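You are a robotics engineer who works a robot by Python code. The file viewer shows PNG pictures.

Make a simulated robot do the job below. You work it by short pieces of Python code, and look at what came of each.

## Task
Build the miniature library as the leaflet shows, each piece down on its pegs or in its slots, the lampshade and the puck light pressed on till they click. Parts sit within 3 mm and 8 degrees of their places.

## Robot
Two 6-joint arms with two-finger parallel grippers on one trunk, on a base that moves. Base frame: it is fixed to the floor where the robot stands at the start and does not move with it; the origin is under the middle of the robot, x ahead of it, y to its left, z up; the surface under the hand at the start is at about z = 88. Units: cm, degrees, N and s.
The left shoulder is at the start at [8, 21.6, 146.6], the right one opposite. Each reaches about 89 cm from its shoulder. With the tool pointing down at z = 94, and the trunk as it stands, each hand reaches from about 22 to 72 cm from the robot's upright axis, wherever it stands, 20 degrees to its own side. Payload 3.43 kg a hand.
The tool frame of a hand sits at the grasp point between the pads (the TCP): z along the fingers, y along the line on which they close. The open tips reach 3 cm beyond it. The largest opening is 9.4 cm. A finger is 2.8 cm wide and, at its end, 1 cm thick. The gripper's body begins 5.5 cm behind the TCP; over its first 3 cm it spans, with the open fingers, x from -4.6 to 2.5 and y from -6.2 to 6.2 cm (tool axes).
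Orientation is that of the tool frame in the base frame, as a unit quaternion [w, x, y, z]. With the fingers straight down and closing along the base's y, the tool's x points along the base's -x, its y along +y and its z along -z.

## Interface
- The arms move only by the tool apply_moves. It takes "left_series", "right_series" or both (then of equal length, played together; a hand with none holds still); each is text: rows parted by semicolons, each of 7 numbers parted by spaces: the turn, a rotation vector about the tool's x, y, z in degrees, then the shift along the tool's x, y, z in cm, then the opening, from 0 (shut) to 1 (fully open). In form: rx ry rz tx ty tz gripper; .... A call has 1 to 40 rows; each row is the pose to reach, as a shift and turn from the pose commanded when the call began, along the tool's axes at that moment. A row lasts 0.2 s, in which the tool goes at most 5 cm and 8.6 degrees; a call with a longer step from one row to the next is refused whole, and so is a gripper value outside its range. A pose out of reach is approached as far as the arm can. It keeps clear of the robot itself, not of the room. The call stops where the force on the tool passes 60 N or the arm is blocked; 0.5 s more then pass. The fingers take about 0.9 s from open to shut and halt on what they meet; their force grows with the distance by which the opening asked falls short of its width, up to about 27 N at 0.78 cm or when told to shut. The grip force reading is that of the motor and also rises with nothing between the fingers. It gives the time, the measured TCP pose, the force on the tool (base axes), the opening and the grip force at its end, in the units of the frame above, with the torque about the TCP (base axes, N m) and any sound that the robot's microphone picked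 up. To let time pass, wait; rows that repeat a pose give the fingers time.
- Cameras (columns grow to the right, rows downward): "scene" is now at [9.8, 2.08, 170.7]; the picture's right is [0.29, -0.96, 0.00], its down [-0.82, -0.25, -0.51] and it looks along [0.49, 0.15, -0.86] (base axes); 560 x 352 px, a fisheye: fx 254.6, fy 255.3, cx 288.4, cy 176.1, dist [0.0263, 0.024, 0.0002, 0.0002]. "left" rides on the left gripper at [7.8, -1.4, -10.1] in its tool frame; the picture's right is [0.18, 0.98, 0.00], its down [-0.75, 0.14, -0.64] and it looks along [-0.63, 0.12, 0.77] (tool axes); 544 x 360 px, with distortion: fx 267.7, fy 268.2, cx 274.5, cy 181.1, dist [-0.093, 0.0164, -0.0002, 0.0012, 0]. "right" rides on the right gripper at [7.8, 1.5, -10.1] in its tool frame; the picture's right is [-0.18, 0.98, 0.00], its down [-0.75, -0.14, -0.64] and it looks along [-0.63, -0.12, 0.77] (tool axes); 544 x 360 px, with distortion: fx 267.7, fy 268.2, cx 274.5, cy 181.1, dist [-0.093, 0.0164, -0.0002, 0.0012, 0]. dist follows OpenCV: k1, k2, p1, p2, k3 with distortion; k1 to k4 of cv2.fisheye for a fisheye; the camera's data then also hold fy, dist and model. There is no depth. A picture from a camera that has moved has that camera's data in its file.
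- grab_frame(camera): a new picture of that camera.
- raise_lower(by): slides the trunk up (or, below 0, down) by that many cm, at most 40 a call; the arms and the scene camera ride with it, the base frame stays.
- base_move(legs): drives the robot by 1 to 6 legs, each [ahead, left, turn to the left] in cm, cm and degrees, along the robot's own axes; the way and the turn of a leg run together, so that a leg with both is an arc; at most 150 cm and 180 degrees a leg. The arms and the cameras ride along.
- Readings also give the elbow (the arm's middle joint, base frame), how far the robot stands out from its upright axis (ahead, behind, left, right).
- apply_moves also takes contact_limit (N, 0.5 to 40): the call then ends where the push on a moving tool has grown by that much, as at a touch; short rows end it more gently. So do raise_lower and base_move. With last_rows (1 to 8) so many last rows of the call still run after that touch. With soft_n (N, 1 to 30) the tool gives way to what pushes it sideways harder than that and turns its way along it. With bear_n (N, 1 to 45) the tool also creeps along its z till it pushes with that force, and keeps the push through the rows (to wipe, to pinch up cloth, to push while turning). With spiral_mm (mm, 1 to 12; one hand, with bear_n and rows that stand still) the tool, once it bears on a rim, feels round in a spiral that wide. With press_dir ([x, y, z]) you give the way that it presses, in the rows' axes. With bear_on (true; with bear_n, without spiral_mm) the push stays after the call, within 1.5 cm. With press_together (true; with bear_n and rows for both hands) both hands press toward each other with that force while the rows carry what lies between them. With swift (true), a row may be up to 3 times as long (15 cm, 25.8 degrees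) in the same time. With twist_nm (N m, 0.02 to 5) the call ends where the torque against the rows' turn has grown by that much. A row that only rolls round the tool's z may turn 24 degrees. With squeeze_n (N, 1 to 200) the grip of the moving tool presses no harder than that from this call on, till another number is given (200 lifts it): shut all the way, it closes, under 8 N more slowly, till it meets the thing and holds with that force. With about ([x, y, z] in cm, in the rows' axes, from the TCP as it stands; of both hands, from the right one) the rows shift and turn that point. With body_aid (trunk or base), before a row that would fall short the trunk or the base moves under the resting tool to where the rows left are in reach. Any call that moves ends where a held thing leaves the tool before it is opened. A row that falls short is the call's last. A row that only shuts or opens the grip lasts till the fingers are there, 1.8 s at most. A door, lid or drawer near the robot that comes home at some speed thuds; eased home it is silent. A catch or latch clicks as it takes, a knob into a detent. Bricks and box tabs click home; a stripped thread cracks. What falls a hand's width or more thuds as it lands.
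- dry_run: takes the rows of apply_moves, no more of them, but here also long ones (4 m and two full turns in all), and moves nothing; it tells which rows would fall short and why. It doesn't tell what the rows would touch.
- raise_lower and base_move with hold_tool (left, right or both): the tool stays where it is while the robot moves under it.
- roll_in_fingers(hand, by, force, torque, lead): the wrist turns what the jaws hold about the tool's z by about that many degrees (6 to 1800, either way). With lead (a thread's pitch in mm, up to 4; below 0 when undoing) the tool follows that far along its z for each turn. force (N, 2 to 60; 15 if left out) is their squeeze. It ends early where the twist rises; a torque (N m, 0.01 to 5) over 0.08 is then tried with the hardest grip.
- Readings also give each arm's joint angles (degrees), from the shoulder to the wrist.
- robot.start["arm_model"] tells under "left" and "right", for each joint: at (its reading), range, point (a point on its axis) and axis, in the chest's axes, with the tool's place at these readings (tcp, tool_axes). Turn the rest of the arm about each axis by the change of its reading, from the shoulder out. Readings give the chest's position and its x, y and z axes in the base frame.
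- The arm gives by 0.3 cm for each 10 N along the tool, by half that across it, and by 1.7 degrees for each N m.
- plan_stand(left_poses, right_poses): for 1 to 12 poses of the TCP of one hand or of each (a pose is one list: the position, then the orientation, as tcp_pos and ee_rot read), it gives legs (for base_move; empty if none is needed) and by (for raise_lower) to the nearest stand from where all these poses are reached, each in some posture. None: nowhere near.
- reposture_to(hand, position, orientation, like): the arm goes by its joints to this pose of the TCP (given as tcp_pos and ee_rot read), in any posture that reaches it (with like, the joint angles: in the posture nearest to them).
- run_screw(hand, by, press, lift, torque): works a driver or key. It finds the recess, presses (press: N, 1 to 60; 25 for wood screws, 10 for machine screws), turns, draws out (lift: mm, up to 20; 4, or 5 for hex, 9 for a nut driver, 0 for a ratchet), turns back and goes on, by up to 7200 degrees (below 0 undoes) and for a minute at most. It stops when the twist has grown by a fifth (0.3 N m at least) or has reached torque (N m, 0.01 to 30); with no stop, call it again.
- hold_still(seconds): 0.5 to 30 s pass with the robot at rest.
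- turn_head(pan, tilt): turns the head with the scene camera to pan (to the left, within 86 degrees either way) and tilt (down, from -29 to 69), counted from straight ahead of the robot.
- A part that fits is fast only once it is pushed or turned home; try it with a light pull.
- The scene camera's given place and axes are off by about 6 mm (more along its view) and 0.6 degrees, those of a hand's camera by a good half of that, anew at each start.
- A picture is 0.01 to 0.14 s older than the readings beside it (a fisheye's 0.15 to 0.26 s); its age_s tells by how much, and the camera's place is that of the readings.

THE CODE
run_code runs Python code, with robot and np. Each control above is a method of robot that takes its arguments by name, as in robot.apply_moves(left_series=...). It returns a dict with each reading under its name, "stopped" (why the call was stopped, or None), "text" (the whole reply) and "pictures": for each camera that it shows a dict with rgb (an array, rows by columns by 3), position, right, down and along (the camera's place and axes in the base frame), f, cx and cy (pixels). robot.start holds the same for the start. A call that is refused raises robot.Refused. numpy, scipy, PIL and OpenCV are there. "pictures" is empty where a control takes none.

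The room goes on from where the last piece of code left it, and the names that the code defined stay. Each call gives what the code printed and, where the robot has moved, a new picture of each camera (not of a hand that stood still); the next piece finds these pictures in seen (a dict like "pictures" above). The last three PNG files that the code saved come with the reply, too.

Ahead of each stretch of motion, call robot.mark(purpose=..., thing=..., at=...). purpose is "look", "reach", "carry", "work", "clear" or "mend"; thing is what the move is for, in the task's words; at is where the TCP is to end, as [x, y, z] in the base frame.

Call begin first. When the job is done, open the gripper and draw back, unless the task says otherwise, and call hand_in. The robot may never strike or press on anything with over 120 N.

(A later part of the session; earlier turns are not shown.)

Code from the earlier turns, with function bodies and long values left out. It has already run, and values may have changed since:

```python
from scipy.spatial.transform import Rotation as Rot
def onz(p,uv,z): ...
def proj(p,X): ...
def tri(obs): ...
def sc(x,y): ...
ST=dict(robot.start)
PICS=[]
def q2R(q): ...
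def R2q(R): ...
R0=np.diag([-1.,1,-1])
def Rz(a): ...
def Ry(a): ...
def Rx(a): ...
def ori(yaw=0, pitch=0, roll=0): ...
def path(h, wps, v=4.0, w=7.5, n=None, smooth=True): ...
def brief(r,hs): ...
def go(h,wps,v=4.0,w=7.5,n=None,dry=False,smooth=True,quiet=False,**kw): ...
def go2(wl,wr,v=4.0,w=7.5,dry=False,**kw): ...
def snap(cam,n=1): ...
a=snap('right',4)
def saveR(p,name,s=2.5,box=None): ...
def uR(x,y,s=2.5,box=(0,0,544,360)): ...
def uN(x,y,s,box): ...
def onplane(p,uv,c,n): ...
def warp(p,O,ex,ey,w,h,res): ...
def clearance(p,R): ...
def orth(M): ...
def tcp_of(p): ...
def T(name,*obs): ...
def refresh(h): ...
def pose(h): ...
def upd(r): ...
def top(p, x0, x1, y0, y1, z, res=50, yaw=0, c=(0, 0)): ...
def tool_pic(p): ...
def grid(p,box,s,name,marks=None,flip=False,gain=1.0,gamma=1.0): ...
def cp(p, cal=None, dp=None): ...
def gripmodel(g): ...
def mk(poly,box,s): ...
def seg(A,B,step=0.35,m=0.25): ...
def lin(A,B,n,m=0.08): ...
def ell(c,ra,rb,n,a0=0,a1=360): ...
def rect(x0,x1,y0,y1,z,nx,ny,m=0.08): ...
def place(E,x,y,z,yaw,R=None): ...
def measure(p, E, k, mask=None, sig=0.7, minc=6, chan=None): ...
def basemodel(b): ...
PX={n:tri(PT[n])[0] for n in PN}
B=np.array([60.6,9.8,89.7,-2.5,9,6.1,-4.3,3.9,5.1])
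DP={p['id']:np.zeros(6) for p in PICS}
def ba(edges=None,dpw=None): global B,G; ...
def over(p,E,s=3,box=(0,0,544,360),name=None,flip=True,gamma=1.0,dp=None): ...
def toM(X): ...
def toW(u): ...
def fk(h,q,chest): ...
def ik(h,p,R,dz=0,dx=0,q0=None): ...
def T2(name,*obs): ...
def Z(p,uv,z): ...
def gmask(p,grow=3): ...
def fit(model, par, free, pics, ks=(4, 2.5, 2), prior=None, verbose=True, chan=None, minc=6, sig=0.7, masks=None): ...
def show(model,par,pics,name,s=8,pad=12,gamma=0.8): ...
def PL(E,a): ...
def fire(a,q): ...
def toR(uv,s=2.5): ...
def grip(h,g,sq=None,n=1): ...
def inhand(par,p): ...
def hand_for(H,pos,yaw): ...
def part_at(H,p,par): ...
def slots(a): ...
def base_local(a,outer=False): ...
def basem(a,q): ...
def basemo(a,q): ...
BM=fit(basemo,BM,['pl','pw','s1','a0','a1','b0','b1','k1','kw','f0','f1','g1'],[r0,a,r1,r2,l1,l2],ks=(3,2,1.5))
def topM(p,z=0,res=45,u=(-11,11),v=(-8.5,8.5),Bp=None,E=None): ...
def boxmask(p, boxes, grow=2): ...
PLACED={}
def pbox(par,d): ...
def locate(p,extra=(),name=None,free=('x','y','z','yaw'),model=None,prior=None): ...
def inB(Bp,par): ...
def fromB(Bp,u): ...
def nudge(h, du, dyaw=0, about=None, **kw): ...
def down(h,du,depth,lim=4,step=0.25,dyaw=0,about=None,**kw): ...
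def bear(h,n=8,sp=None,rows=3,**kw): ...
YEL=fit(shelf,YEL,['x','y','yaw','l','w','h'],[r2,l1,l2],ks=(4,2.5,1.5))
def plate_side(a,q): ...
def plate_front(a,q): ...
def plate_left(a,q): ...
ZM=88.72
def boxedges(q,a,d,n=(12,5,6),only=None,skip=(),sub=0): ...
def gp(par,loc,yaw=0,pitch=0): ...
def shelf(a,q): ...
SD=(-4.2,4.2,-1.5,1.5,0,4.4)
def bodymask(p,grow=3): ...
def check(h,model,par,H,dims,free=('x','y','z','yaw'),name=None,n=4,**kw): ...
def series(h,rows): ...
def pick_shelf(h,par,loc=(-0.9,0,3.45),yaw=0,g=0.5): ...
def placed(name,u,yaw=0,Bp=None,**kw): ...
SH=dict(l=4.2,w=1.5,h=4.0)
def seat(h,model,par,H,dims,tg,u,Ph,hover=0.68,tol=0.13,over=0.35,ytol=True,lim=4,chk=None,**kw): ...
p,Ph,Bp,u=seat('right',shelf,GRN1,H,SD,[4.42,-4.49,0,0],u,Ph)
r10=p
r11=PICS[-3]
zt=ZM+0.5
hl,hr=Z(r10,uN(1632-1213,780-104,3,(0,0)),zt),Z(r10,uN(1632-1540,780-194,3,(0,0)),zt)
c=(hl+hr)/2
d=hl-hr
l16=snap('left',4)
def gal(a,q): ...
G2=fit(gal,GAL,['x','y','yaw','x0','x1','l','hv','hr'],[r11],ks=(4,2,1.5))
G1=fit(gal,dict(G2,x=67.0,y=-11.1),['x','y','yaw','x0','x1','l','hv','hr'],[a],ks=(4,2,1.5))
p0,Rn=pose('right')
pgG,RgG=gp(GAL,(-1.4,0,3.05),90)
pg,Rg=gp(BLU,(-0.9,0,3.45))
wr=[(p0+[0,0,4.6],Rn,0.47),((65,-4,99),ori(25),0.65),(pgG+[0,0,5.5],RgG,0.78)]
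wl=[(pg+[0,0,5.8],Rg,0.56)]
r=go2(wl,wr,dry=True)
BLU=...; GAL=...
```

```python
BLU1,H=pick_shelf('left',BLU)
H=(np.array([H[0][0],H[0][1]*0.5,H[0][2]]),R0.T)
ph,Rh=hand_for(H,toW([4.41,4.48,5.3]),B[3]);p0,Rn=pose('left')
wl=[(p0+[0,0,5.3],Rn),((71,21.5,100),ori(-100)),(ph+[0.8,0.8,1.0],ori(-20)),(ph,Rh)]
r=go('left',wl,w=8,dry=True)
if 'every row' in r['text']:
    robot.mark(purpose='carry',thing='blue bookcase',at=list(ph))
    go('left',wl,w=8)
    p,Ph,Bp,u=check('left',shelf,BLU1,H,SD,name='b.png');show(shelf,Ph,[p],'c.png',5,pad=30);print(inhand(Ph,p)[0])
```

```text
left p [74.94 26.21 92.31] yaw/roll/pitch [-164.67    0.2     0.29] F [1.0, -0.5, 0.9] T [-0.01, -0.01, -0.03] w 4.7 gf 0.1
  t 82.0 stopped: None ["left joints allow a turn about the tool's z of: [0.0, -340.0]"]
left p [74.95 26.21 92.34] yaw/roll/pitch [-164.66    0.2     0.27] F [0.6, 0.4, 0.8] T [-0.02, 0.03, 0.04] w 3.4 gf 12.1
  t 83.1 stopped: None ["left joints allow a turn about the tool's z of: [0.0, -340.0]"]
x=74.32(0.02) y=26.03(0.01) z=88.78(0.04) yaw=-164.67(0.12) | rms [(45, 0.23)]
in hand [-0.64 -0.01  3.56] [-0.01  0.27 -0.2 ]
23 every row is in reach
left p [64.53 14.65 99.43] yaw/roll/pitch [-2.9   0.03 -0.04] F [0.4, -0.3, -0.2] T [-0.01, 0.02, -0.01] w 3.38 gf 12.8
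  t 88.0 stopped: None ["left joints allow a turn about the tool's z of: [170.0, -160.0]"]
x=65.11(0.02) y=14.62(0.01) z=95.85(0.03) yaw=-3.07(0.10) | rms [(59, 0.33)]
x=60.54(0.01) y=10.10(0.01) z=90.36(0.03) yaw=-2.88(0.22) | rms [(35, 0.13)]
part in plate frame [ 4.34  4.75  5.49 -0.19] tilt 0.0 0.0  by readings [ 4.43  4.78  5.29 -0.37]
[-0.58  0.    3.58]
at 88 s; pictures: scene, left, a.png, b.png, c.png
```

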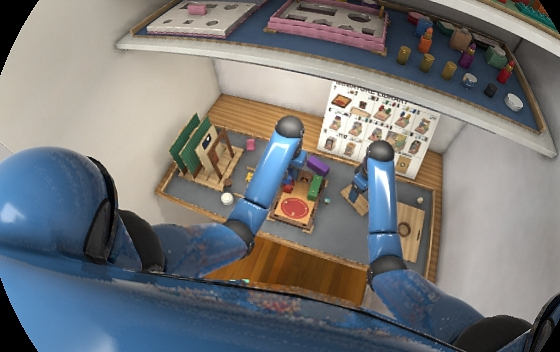

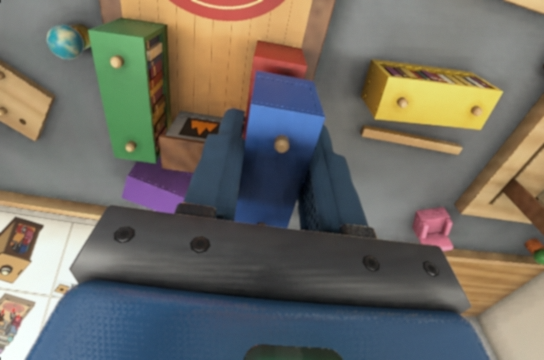

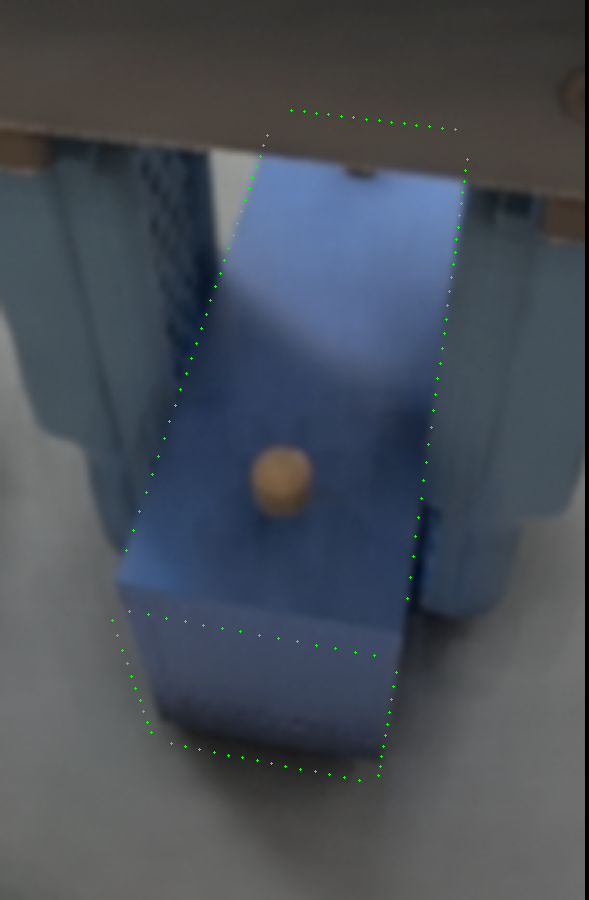

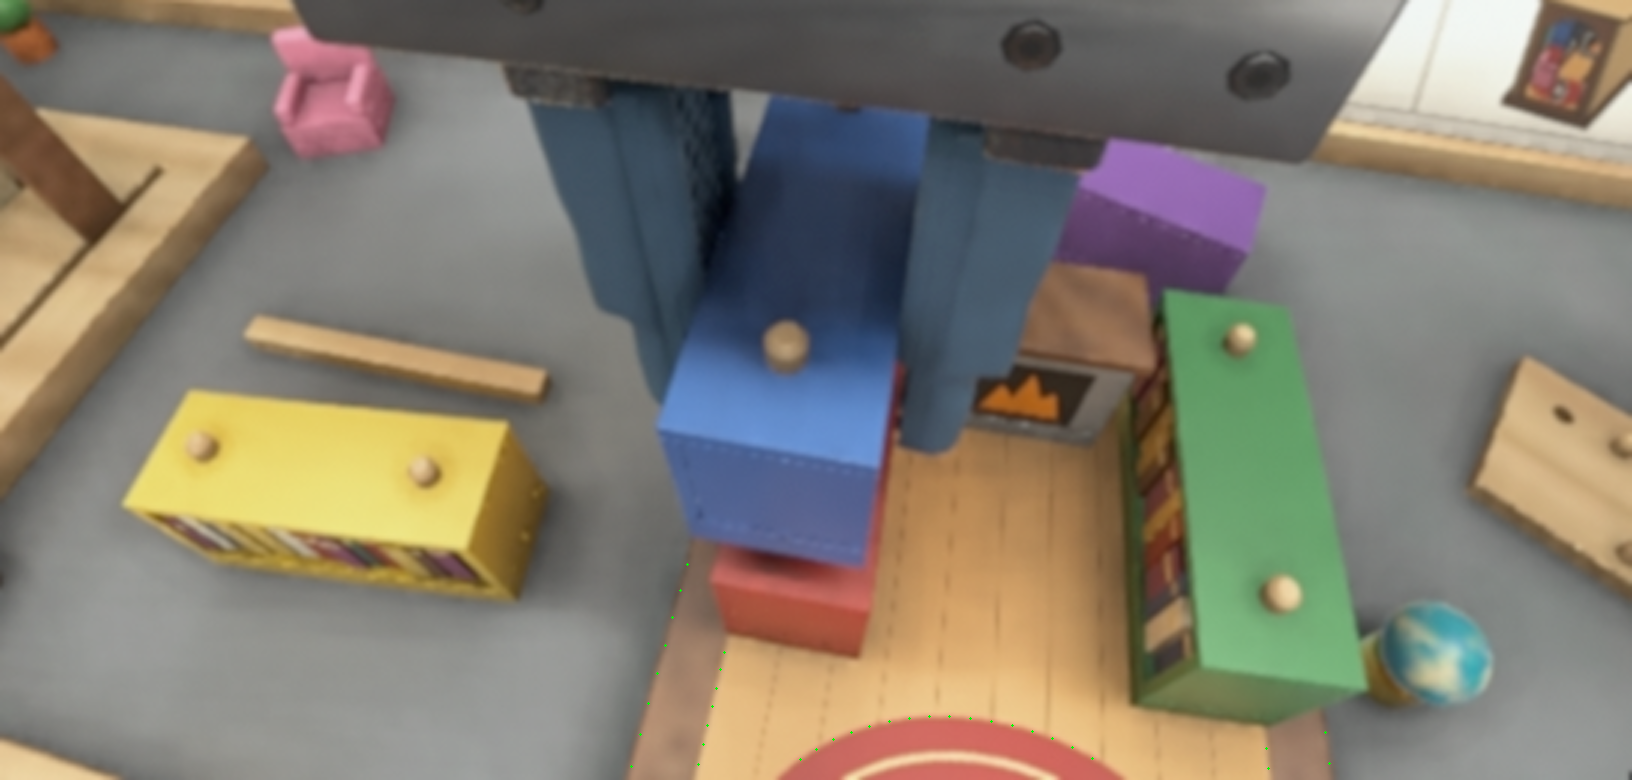

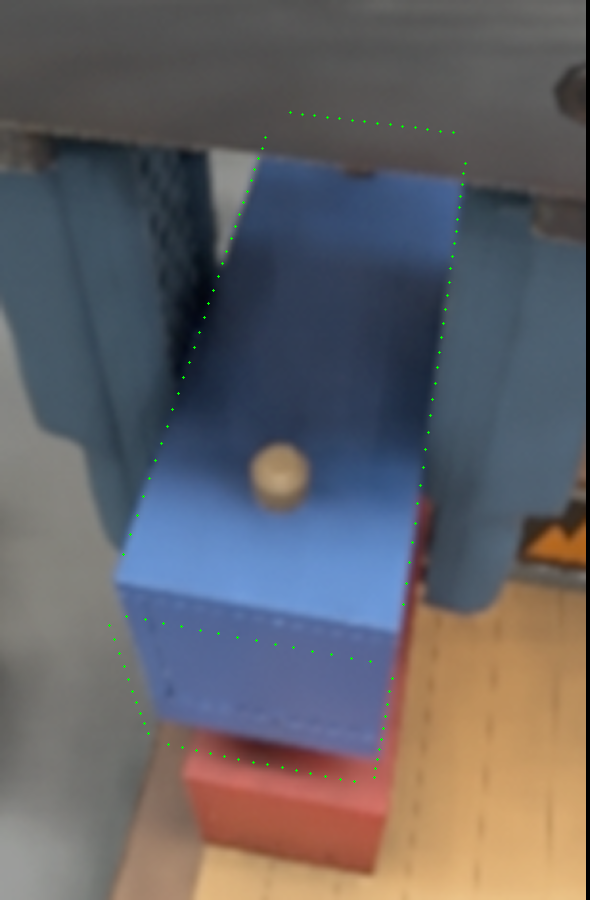

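```python
def allbox(d,n=(24,10,10),m=.06):
    x0,x1,y0,y1,z0,z1=d;E=[]
    for y in(y0,y1):
        for z in(z0,z1): E.append(lin((x0,y,z),(x1,y,z),n[0],m))
    for x in(x0,x1):
        for z in(z0,z1): E.append(lin((x,y0,z),(x,y1,z),n[1],.1))
        for y in(y0,y1): E.append(lin((x,y,z0),(x,y,z1),n[2],.1))
    return np.vstack(E)
def occluded(X,o,boxes,shrink=0.04):
    oc=np.zeros(len(X),bool)
    for c,yaw,d,sh in boxes:
        R=Rz(yaw);xo=(o-c)@R;xx=(X-c)@R;dd=xx-xo;lo=np.array(d[::2])+sh;hi=np.array(d[1::2])-sh
        with np.errstate(divide='ignore',invalid='ignore'):
            t1=(lo-xo)/dd;t2=(hi-xo)/dd
        tn=np.minimum(t1,t2).max(1);tf=np.maximum(t1,t2).min(1);oc|=(tn<tf)&(tn<1)&(tf>0)
    return oc
REF={}  # name -> (edges in plate frame, box (centre, yaw, dims) in plate frame)
def addref(name,u,d,yaw=0,E=None,edges=True):
    REF[name]=(place(allbox(d) if E is None else E,*u,yaw) if edges else np.zeros((0,6)),(np.array(u,float),yaw,d))
S4=(-4.2,4.2,-1.5,1.5,0,4.0)
addref('red',[4.41,4.48,0],S4);addref('grn',[4.41,-4.48,0],S4);addref('fire',[7.4,0,0],(-1.3,1.3,-2.4,2.4,0,4.4),edges=False)
def locate(p,extra=(),name=None,free=('x','y','z','yaw'),prior=None,use=None,ks=(3,2,1.5),init=None):
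    q=cp(p,dp=DP.get(p.get('id')));B0=init or BM;o=(q['position']-[B0['x'],B0['y'],B0['z']])@Rz(B0['yaw']);Es=[]
    ex=[((c-[B0['x'],B0['y'],B0['z']])@Rz(B0['yaw']),yaw-B0['yaw'],d,-0.2) for c,yaw,d in extra]
    for nm,E in [('base',base_local(BM,True))]+[(k,v[0]) for k,v in REF.items()]:
        if not len(E) or (use and nm not in use): continue
        bx=[(*v[1],0.04 if (k==nm or nm!='base') else -0.15) for k,v in REF.items()]+ex
        Es.append(E[~occluded(E[:,:3],o,bx)])
    EE=np.vstack(Es);model=lambda a,q:PL(EE,a);m=gmask(p)
    Bp=fit(model,B0,list(free),[p],ks=ks,masks=[m],prior=prior or {'x':.3,'y':.3,'z':.15,'yaw':.5})
    if name:
        E=model(Bp,q);i,u,n=measure(q,E,1.5,m);grid(p,(0,0,544,260),3,name,proj(q,E[i,:3]),True,gamma=.85)
    return Bp
H=(np.array([-0.95,0,3.55]),R0.T)
Ph=fit(shelf,part_at(H,p,BLU1),['x','y','z','yaw'],[p],ks=(3,2,1.5),masks=[bodymask(p)]);H=inhand(Ph,p);print(H[0]);H=(H[0],R0.T)
show(shelf,Ph,[p],'c.png',5,pad=30)
p,Ph,Bp,u=check('left',shelf,BLU1,H,SD,name='b.png')
```

```text
x=65.44(0.01) y=14.60(0.01) z=95.88(0.03) yaw=-3.01(0.10) | rms [(92, 0.42)]
[-0.92 -0.    3.55]
x=65.44(0.01) y=14.60(0.01) z=95.88(0.02) yaw=-3.01(0.10) | rms [(92, 0.43)]
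x=60.53(0.00) y=10.10(0.01) z=90.39(0.01) yaw=-2.64(0.05) | rms [(198, 0.21)]
part in plate frame [ 4.7   4.72  5.49 -0.37] tilt 0.0 0.0  by readings [ 4.76  4.77  5.32 -0.31]
at 88 s; pictures: c.png, b.png
```

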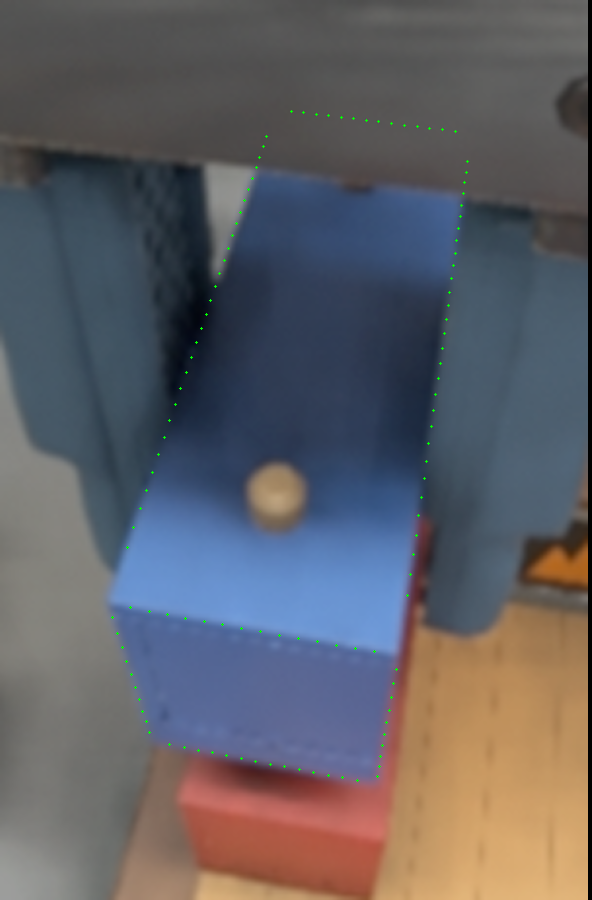

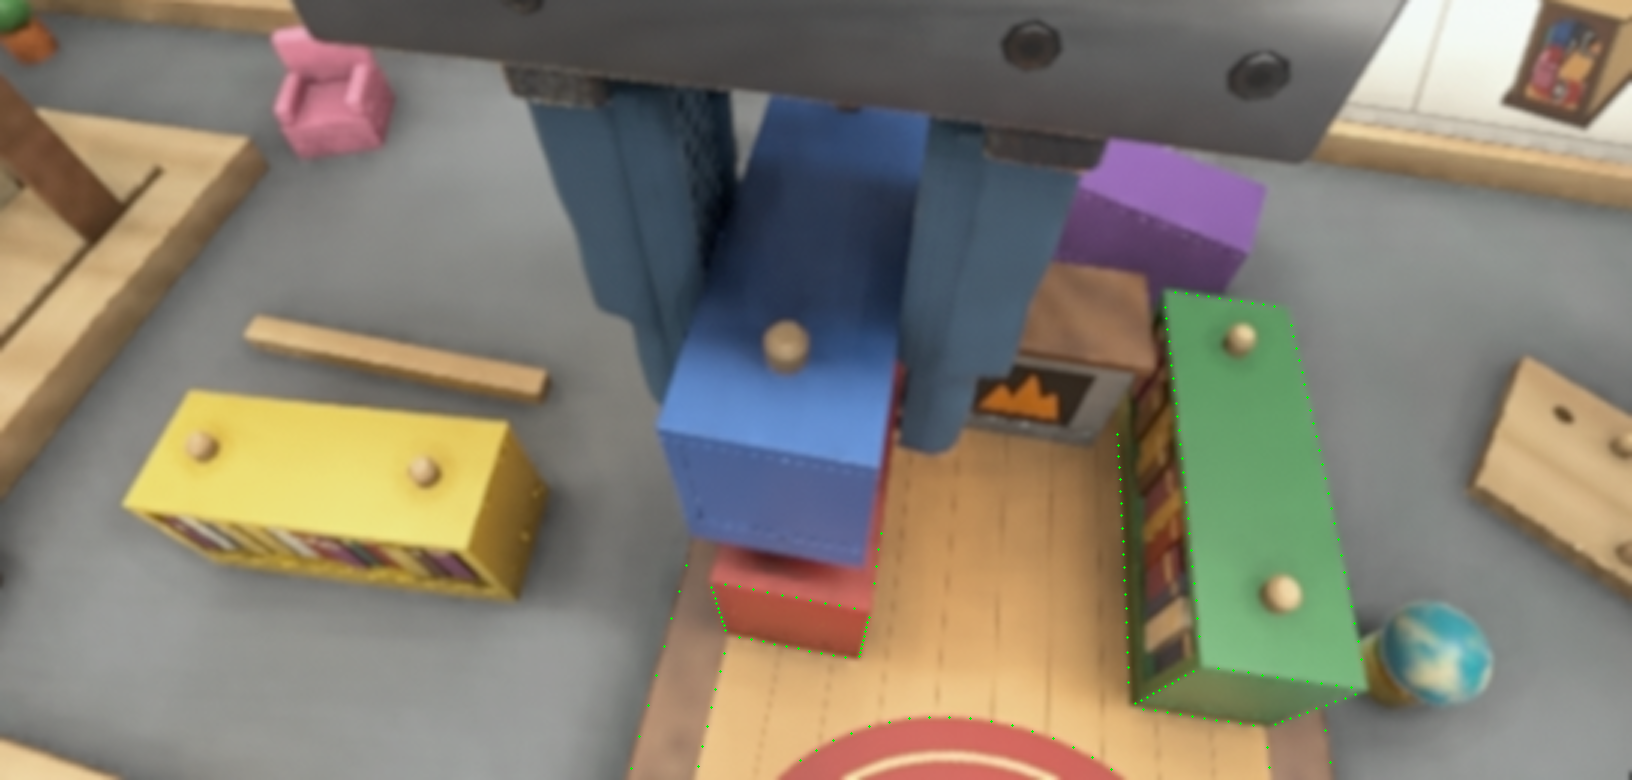

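```python
p,Ph,Bp,u=seat('left',shelf,BLU1,H,SD,[4.41,4.48,4.0,0],u,Ph)
```

```text
left p [64.05 14.42 98.67] yaw/roll/pitch [-2.45  0.07  0.39] F [-0.4, -0.2, -0.2] T [0.02, 0.01, 0.0] w 3.38 gf 12.6
  t 88.7 stopped: None ["left joints allow a turn about the tool's z of: [170.0, -160.0]"]
x=65.00(0.01) y=14.39(0.01) z=95.10(0.02) yaw=-2.61(0.10) | rms [(92, 0.39)]
x=60.42(0.00) y=10.00(0.00) z=90.49(0.01) yaw=-2.58(0.05) | rms [(190, 0.21)]
part in plate frame [ 4.37  4.59  4.61 -0.03] tilt 0.1 -0.4  by readings [4.33 4.54 4.55 0.09]
left p [64.06 14.39 98.42] yaw/roll/pitch [-2.41  0.12  0.35] F [-0.1, -0.2, 0.2] T [0.01, 0.0, -0.01] w 3.38 gf 12.4
  t 89.7 stopped: stopped in row 3 (left hand): the force on the tool changed by as much as was asked; the commanded pose now lies on the row's line, as far along as the tool got ["left joints allow a turn about the tool's z of: [180.0, -160.0]", "stopped in row 3 (left hand): the force on the tool changed by as much as was asked; the commanded pose now lies on the row's line, as far along as the tool got"]
x=65.01(0.01) y=14.36(0.01) z=94.85(0.02) yaw=-2.58(0.10) | rms [(94, 0.38)]
x=60.37(0.01) y=10.12(0.01) z=90.44(0.01) yaw=-2.54(0.05) | rms [(185, 0.26)]
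part in plate frame [ 4.45  4.44  4.41 -0.04] tilt 0.1 -0.4  by readings [4.34 4.51 4.29 0.12]
at 90 s; pictures: scene, left, a.png
```

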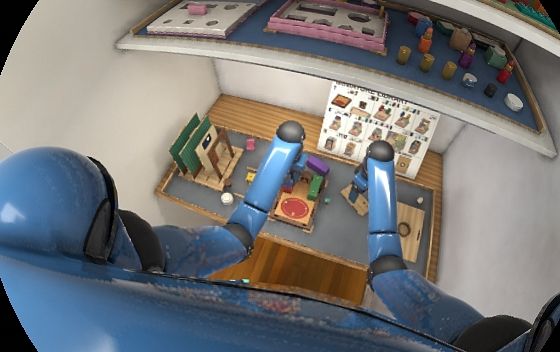

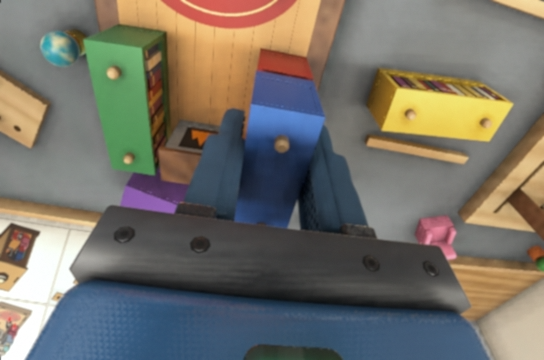

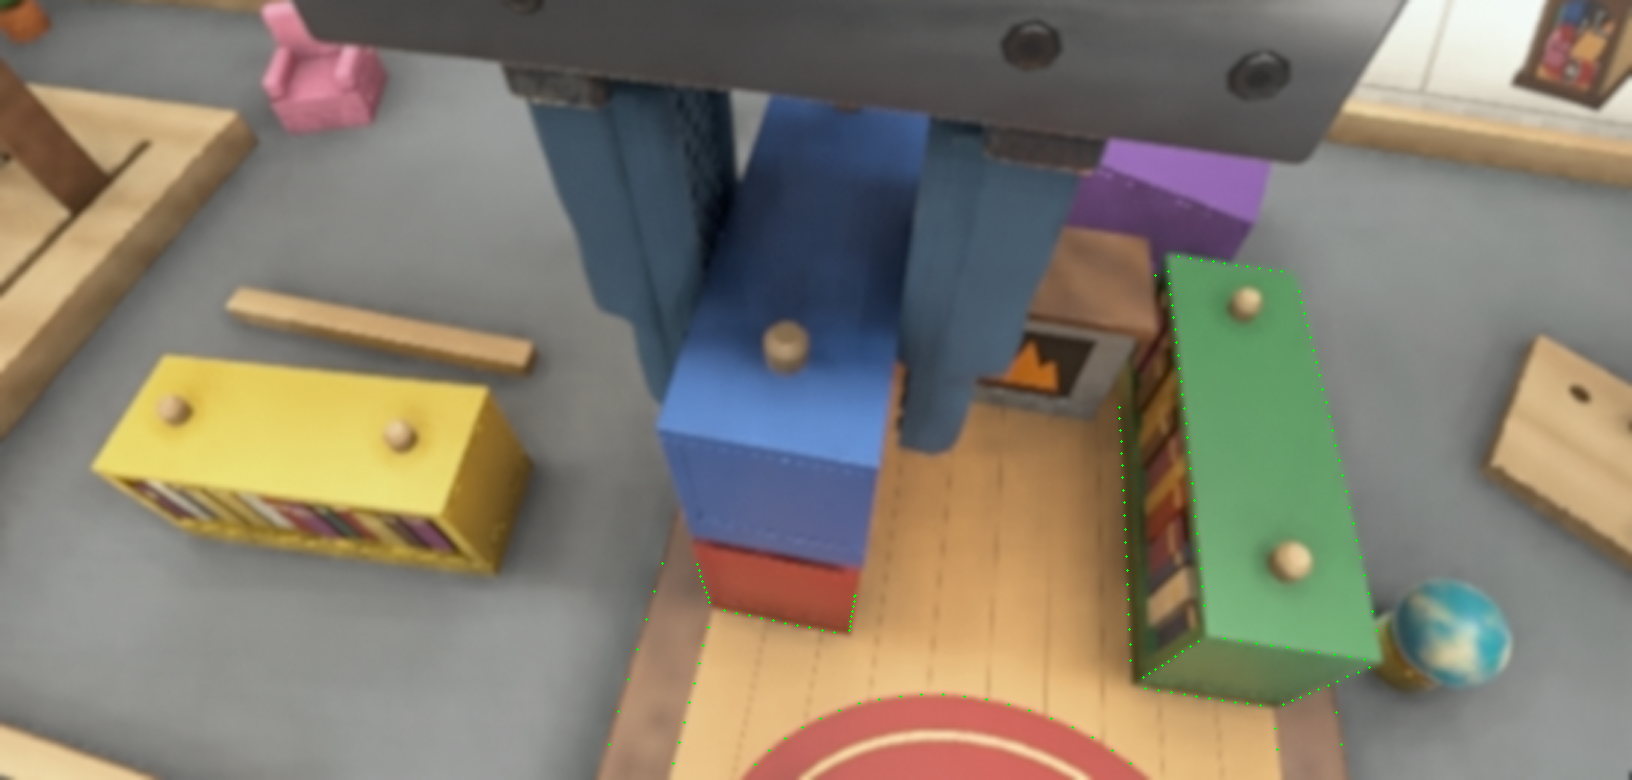

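```python
down('left',[-0.02,0.0],0.75,lim=6,step=0.2)
p,Ph,Bp,u=check('left',shelf,BLU1,H,SD,name='a.png')
```

```text
left p [64.1  14.21 98.06] yaw/roll/pitch [-2.48  0.15  0.5 ] F [-0.6, 0.9, 0.7] T [0.01, -0.06, -0.01] w 3.38 gf 12.6
  t 91.1 stopped: stopped in row 4 (left hand): the force on the tool changed by as much as was asked; the commanded pose now lies on the row's line, as far along as the tool got ["left joints allow a turn about the tool's z of: [180.0, -160.0]", "stopped in row 4 (left hand): the force on the tool changed by as much as was asked; the commanded pose now lies on the row's line, as far along as the tool got"]
x=65.05(0.01) y=14.18(0.01) z=94.50(0.02) yaw=-2.70(0.10) | rms [(94, 0.42)]
x=60.43(0.01) y=9.95(0.01) z=90.45(0.01) yaw=-2.62(0.05) | rms [(187, 0.21)]
part in plate frame [ 4.43  4.44  4.05 -0.07] tilt 0.2 -0.5  by readings [4.39 4.34 3.95 0.  ]
at 91 s; pictures: scene, left, a.png
```

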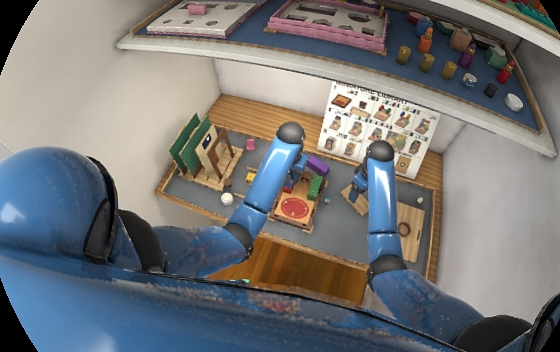

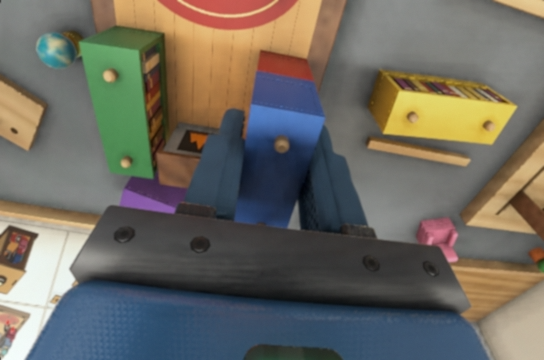

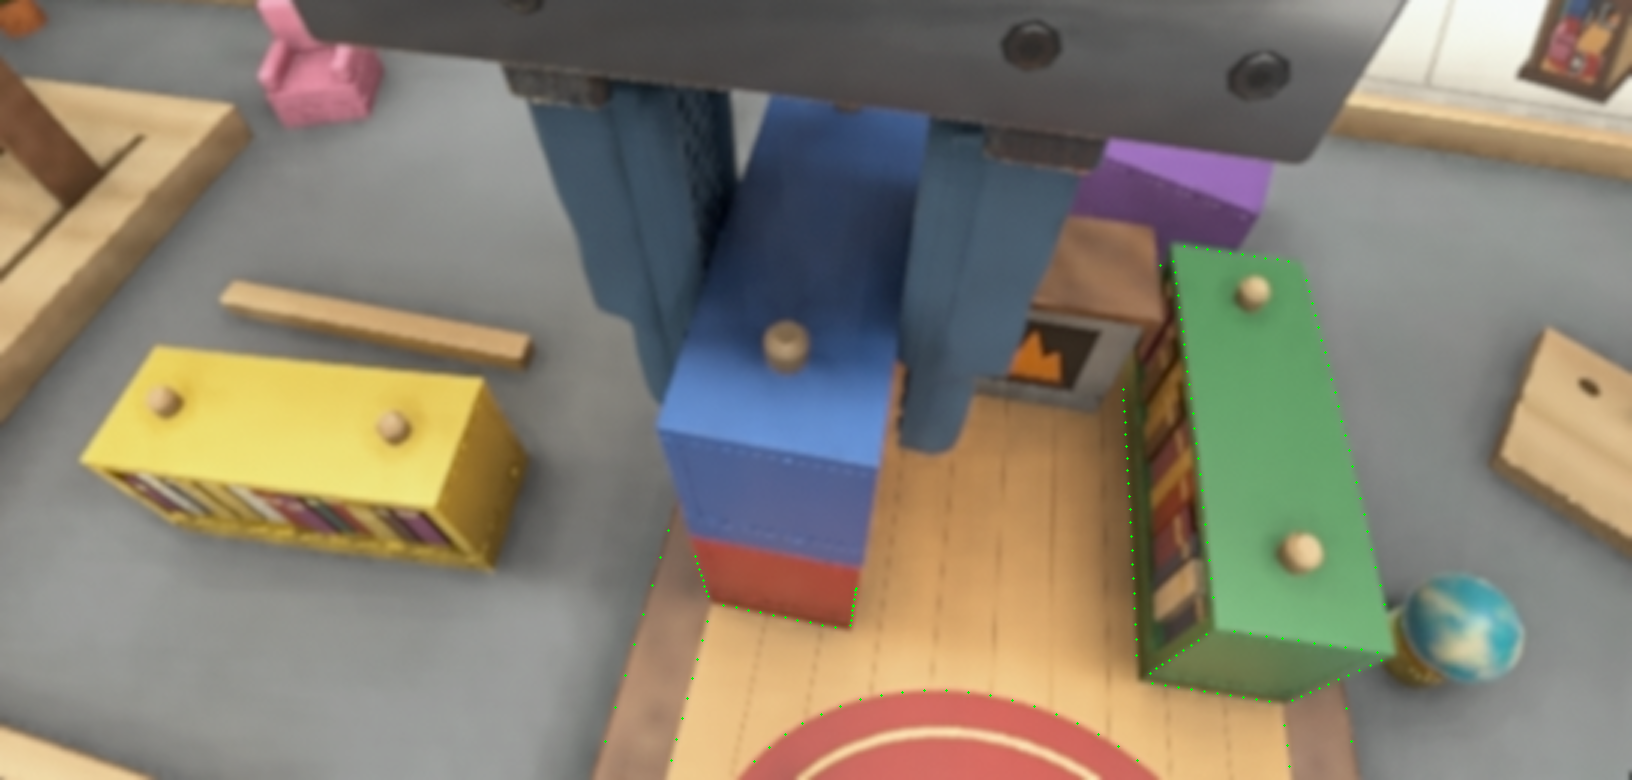

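```python
addref('blu',[4.41,4.48,4.0],S4)
print('strip',[Z(p,uN(1632-x,780-y,3,(0,0)),ZM+0.6) for x,y in [(222,300),(524,352),(232,282),(531,335)]])
YEL=fit(shelf,dict(YEL,z=ZM,tag='yel2',**SH),['x','y','yaw'],[p],ks=(5,3,1.5));show(shelf,YEL,[p],'a.png',6)
robot.mark(purpose='clear',thing='blue bookcase',at=list(pose('left')[0]+[0,0,4.5]))
grip('left',0.46)
p0,Rn=pose('left');pg,Rg=gp(YEL,(-0.5,0,5.1))
wl=[(p0+[0,0,4.6],Rn,0.47),((63.5,21,102.6),ori(45,4),0.52),(pg+[0,0,5],Rg,0.55)]
r=go('left',wl,dry=True)
```

```text
strip [array([67.24, 32.7 , 89.32]), array([66.97, 22.7 , 89.32]), array([67.92, 32.8 , 89.32]), array([67.54, 22.7 , 89.32])]
x=62.48(0.01) y=25.76(0.01) yaw=93.37(0.11) | rms [(152, 0.28)]
left p [64.02 14.27 97.98] yaw/roll/pitch [-2.5   0.02 -0.06] F [-1.0, 0.0, 0.1] T [-0.01, 0.0, 0.01] w 4.27 gf 0.1
  t 91.6 stopped: None ["left joints allow a turn about the tool's z of: [180.0, -160.0]"]
15 every row is in reach
at 92 s; pictures: scene, left, a.png
```

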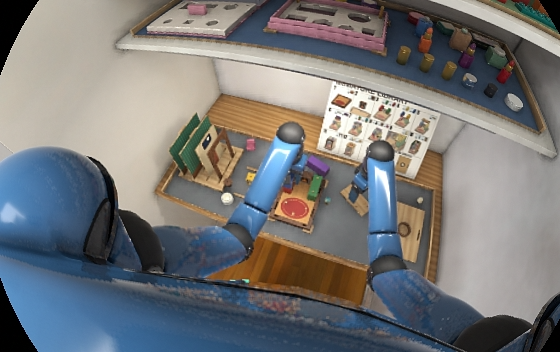

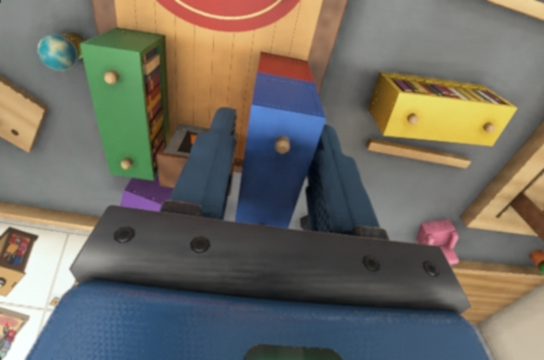

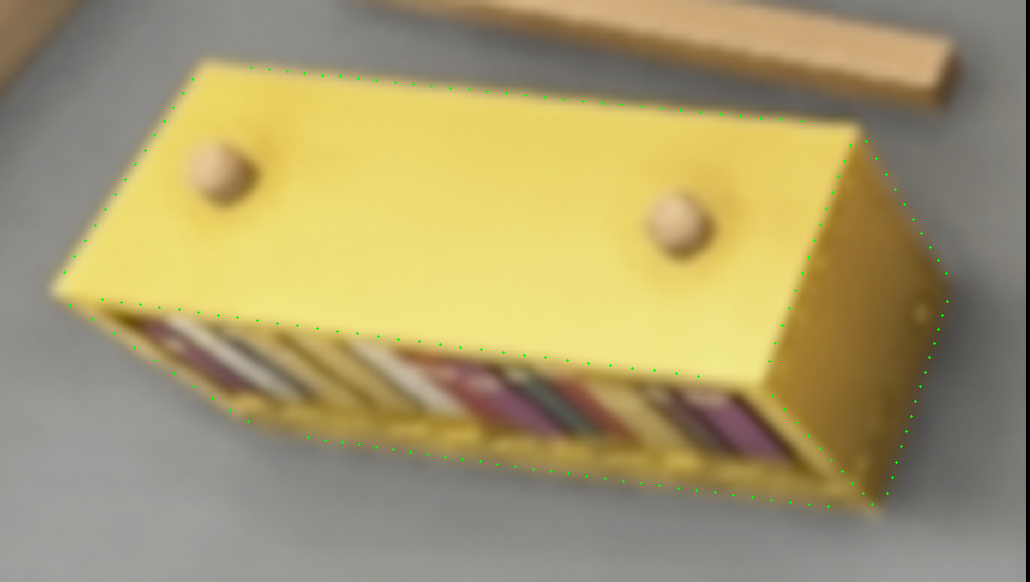

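```python
robot.mark(purpose='reach',thing='yellow bookcase',at=list(pg))
go('left',wl)
l18=snap('left',4);YEL=fit(shelf,YEL,['x','y','yaw'],[l18],ks=(6,4,2,1.5));show(shelf,YEL,[l18],'b.png',6,pad=20)
```

```text
left p [62.57 25.21 98.9 ] yaw/roll/pitch [93.69 -0.2   0.  ] F [-0.3, 0.8, -0.3] T [0.01, -0.02, 0.01] w 5.4 gf 0.0
  t 95.4 stopped: None ["left joints allow a turn about the tool's z of: [260.0, -80.0]"]
x=62.25(0.00) y=25.89(0.01) yaw=93.33(0.10) | rms [(120, 0.24)]
at 95 s; pictures: scene, left, b.png
```

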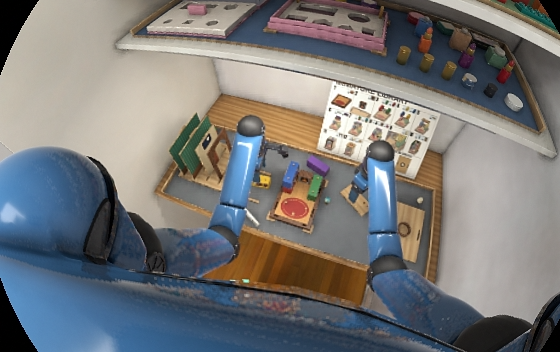

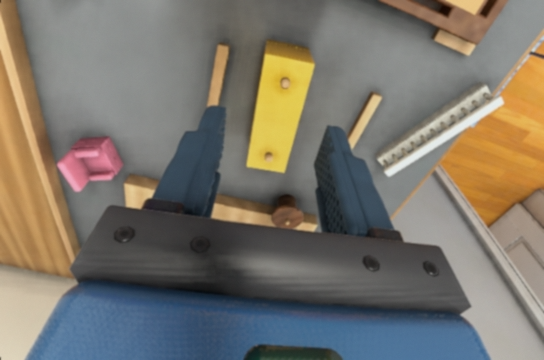

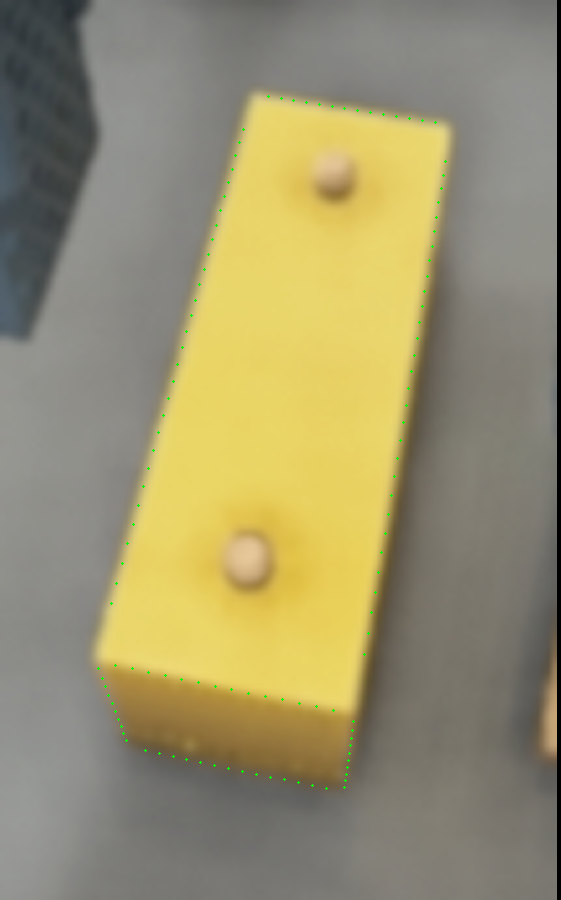

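```python
def pick_shelf(h,par,loc=(-0.9,0,3.45),yaw=0,g=0.5,up=4.2):
    pg,Rg=gp(par,loc,yaw)
    go(h,[(pg+[0,0,up],Rg,0.55),(pg,Rg,g)],v=2.2)
    grip(h,0,14);p=snap(h,5)
    H0=(np.array([loc[0],0,loc[2]]),R0.T)
    par=fit(shelf,part_at(H0,p,par),['x','y','z','yaw'],[p],ks=(5,3,2,1.5),masks=[bodymask(p)])
    H=inhand(par,p);print('in hand',H[0],Rot.from_matrix(R0.T@H[1]).as_euler('ZYX',degrees=True));show(shelf,par,[p],'a.png',5,pad=30)
    return par,H
YEL1,H=pick_shelf('left',YEL,(-0.5,0,5.1),g=0.46,up=3)
H=(H[0],R0.T)
ph,Rh=hand_for(H,toW([4.41,-4.48,5.3]),B[3]);p0,Rn=pose('left')
wl=[(p0+[0.5,0,5],Rn),((66,24,104.8),ori(70)),((67.5,14,105.2),ori(30)),(ph+[0.5,0.3,3.6],ori(0)),(ph,Rh)]
r=go('left',wl,w=8,dry=True)
```

```text
left p [62.25 25.17 93.58] yaw/roll/pitch [93.15 -0.1   0.05] F [0.1, -1.0, 0.1] T [-0.02, 0.01, 0.03] w 4.33 gf 0.0
  t 96.7 stopped: None ["left joints allow a turn about the tool's z of: [260.0, -80.0]"]
left p [62.25 25.16 93.62] yaw/roll/pitch [93.15 -0.11  0.05] F [0.3, 0.8, 1.5] T [0.0, 0.0, 0.0] w 2.93 gf 12.4
  t 97.6 stopped: None ["left joints allow a turn about the tool's z of: [260.0, -80.0]"]
x=62.22(0.01) y=25.82(0.01) z=88.60(0.02) yaw=92.88(0.11) | rms [(99, 0.19)]
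in hand [-0.65 -0.01  5.02] [-0.27  0.   -0.  ]
15 left hand would fall short: row 4, 5, 6, 7, 8, 9, 10, 11, 12, 13 (row 4: joint 5 at its end (1 is at the shoulder); short by 0.6 cm and 1.0 degrees; another posture of the arm reaches the last pose; with body_aid the robot looks for a place from which the rows are in reach)
at 98 s; pictures: scene, left, a.png
```

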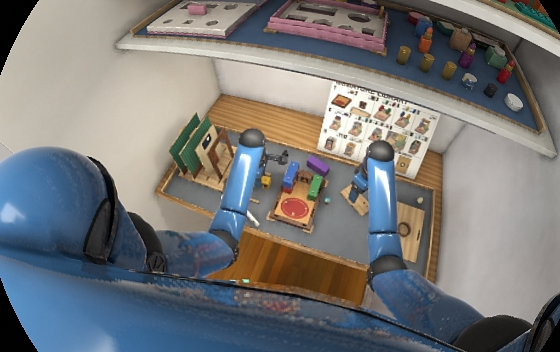

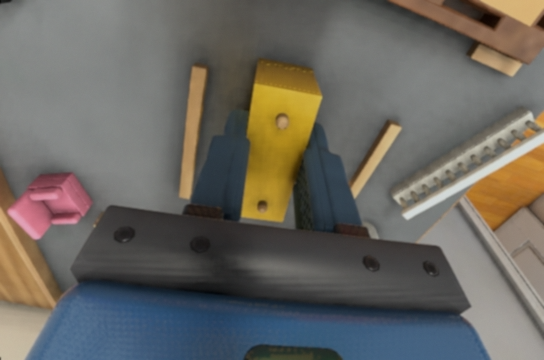

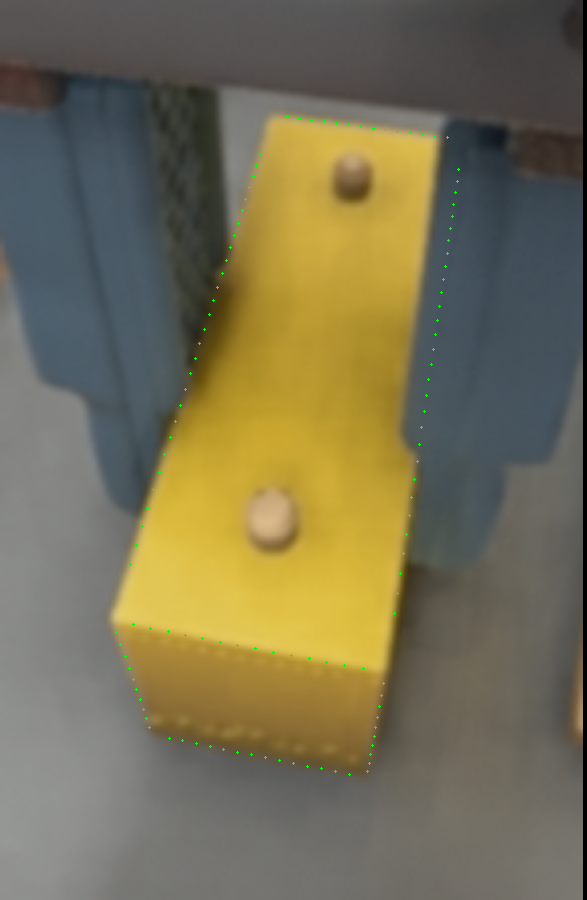

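```python
robot.mark(purpose='carry',thing='yellow bookcase',at=list(ph))
r=upd(robot.raise_lower(by=4));brief(r,['left','right']);print(ST['trunk travel left (down, up)'])
p0,Rn=pose('left')
wl=[((65.5,24.5,104.7),ori(75)),((67,14,105.1),ori(30)),(ph+[0.5,0.3,3.6],ori(0)),(ph,Rh)]
r=go('left',wl,w=8,dry=True)
if 'every row' in r['text']:
    go('left',wl,w=8)
    p,Ph,Bp,u=check('left',shelf,YEL1,H,SD,name='b.png');show(shelf,Ph,[p],'c.png',5,pad=30);print(inhand(Ph,p)[0])
```

```text
left p [62.18 25.2  97.73] yaw/roll/pitch [93.15  0.04 -0.04] F [0.6, -0.3, -0.7] T [0.02, 0.0, 0.01] w 2.92 gf 12.3
right p [ 66.15 -10.45 101.08] yaw/roll/pitch [54.01  0.33 -0.06] F [0.1, -0.7, -0.2] T [-0.02, -0.01, -0.02] w 7.3 gf 0.1
  t 98.7 stopped: None []
[-83.6, 0.4]
14 every row is in reach
left p [ 63.96   5.59 101.03] yaw/roll/pitch [-2.47 -0.48  0.13] F [0.6, 0.0, -1.1] T [-0.02, 0.03, 0.0] w 2.92 gf 12.6
  t 102.1 stopped: None ["left joints allow a turn about the tool's z of: [190.0, -150.0]"]
x=64.60(0.01) y=5.51(0.01) z=96.04(0.01) yaw=-2.68(0.10) | rms [(100, 0.18)]
x=60.35(0.01) y=10.11(0.01) z=90.48(0.01) yaw=-2.64(0.05) | rms [(299, 0.34)]
part in plate frame [ 4.45 -4.4   5.56 -0.05] tilt -0.5 -0.1  by readings [ 4.35 -4.35  5.48  0.02]
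[-0.63 -0.01  4.99]
at 102 s; pictures: scene, right, left, b.png, c.png
```

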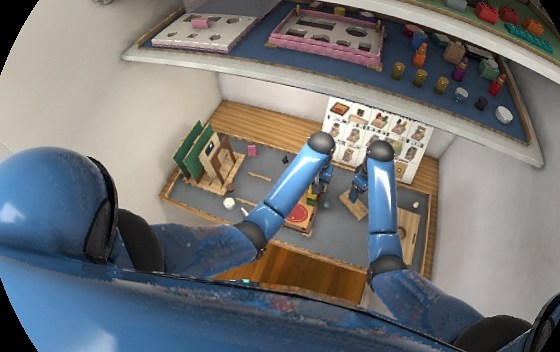

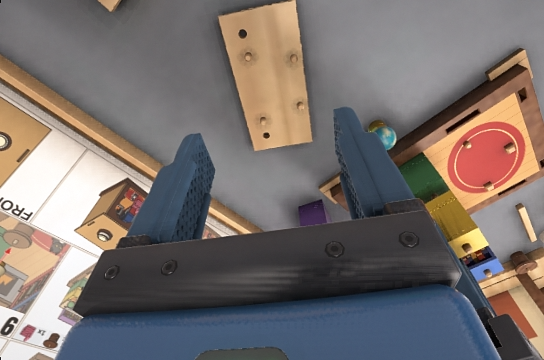

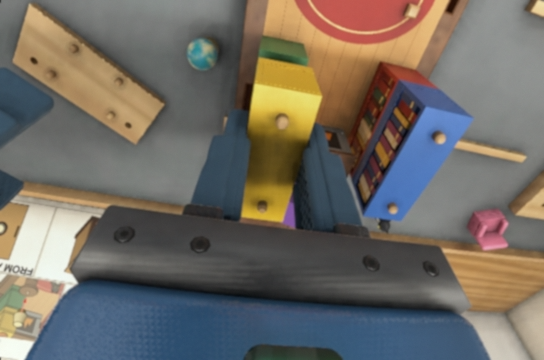

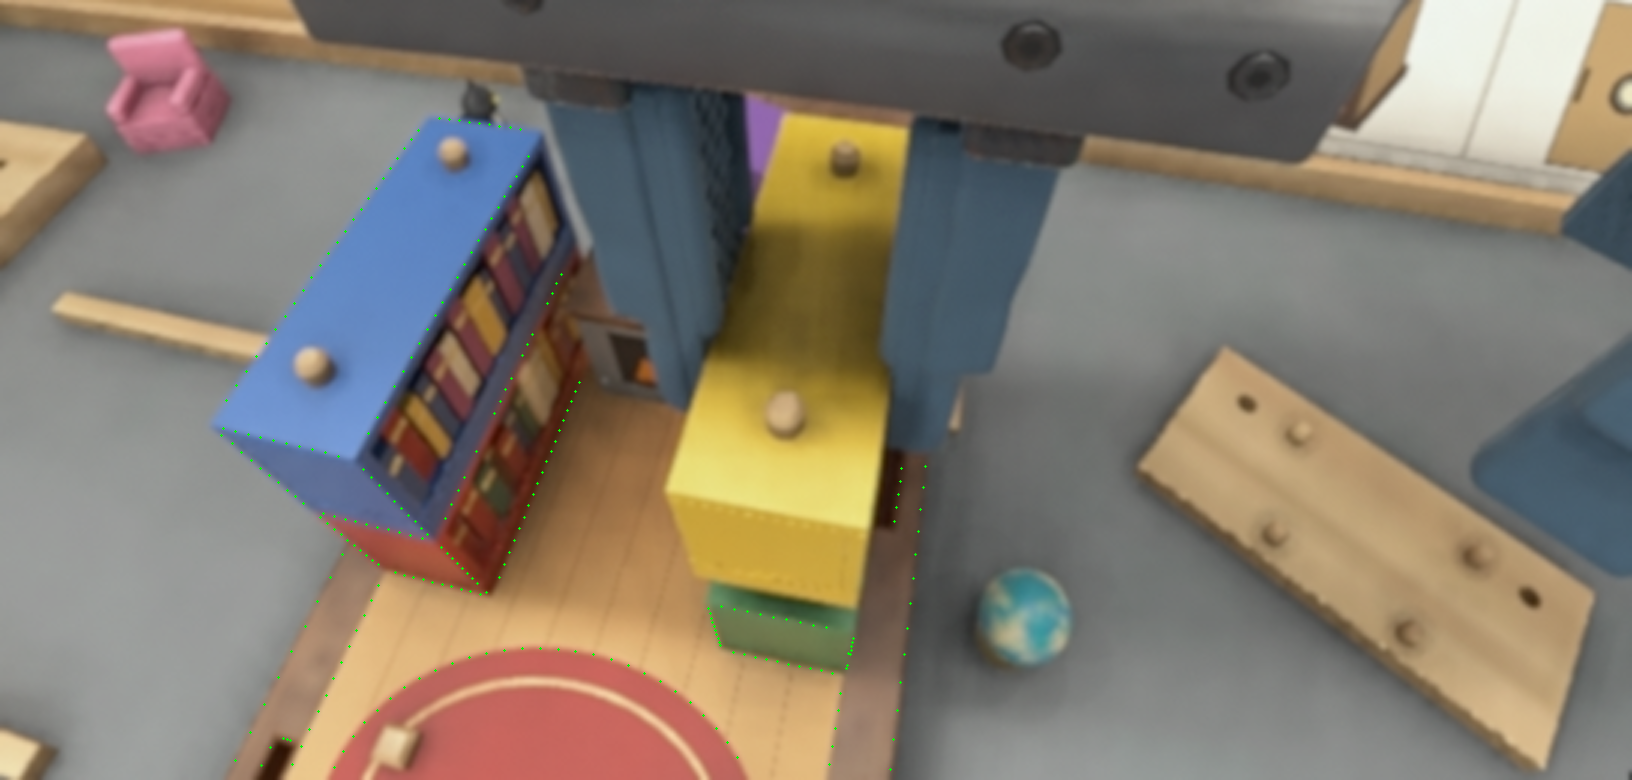

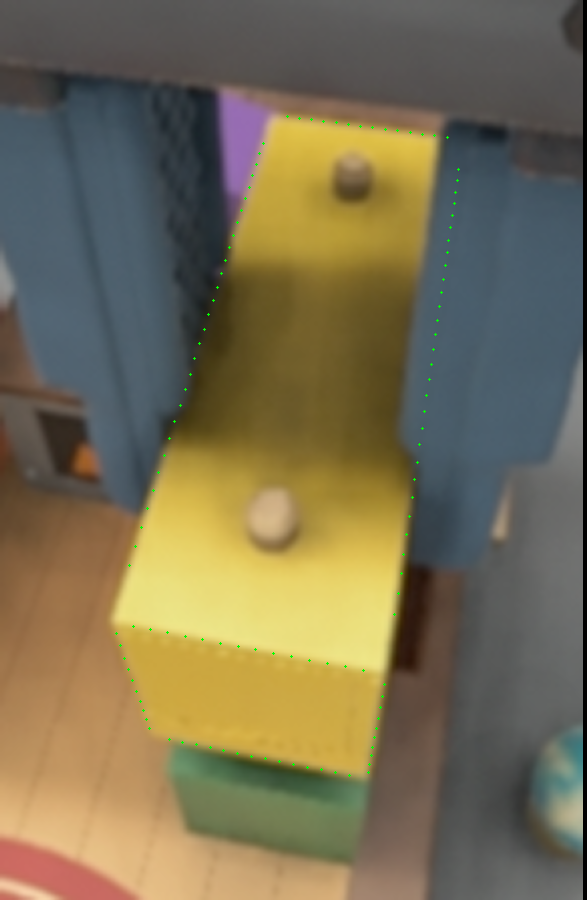

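```python
p,Ph,Bp,u=seat('left',shelf,YEL1,H,SD,[4.41,-4.48,4.0,0],u,Ph,lim=5.5)
```

```text
left p [ 64.14   5.37 100.12] yaw/roll/pitch [-2.49 -0.47  0.12] F [-0.4, 0.4, -0.5] T [-0.02, 0.0, 0.0] w 2.92 gf 12.4
  t 102.8 stopped: None ["left joints allow a turn about the tool's z of: [190.0, -150.0]"]
x=64.78(0.01) y=5.29(0.01) z=95.12(0.02) yaw=-2.65(0.11) | rms [(99, 0.18)]
x=60.49(0.01) y=9.99(0.01) z=90.37(0.01) yaw=-2.63(0.05) | rms [(301, 0.28)]
part in plate frame [ 4.5  -4.49  4.75 -0.02] tilt -0.5 -0.1  by readings [ 4.54 -4.56  4.56  0.05]
left p [63.9   5.36 99.46] yaw/roll/pitch [-2.42 -0.36  0.2 ] F [0.8, 0.4, 0.2] T [0.05, 0.01, -0.03] w 2.92 gf 12.1
  t 104.3 stopped: stopped in row 5 (left hand): the force on the tool changed by as much as was asked; the commanded pose now lies on the row's line, as far along as the tool got ["left joints allow a turn about the tool's z of: [190.0, -150.0]", "stopped in row 5 (left hand): the force on the tool changed by as much as was asked; the commanded pose now lies on the row's line, as far along as the tool got"]
x=64.56(0.01) y=5.30(0.01) z=94.46(0.02) yaw=-2.55(0.11) | rms [(100, 0.28)]
x=60.34(0.01) y=9.98(0.01) z=90.35(0.01) yaw=-2.63(0.05) | rms [(287, 0.32)]
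part in plate frame [ 4.43 -4.48  4.1   0.07] tilt -0.4 -0.2  by readings [ 4.31 -4.56  3.9   0.15]
at 104 s; pictures: scene, left, a.png
```

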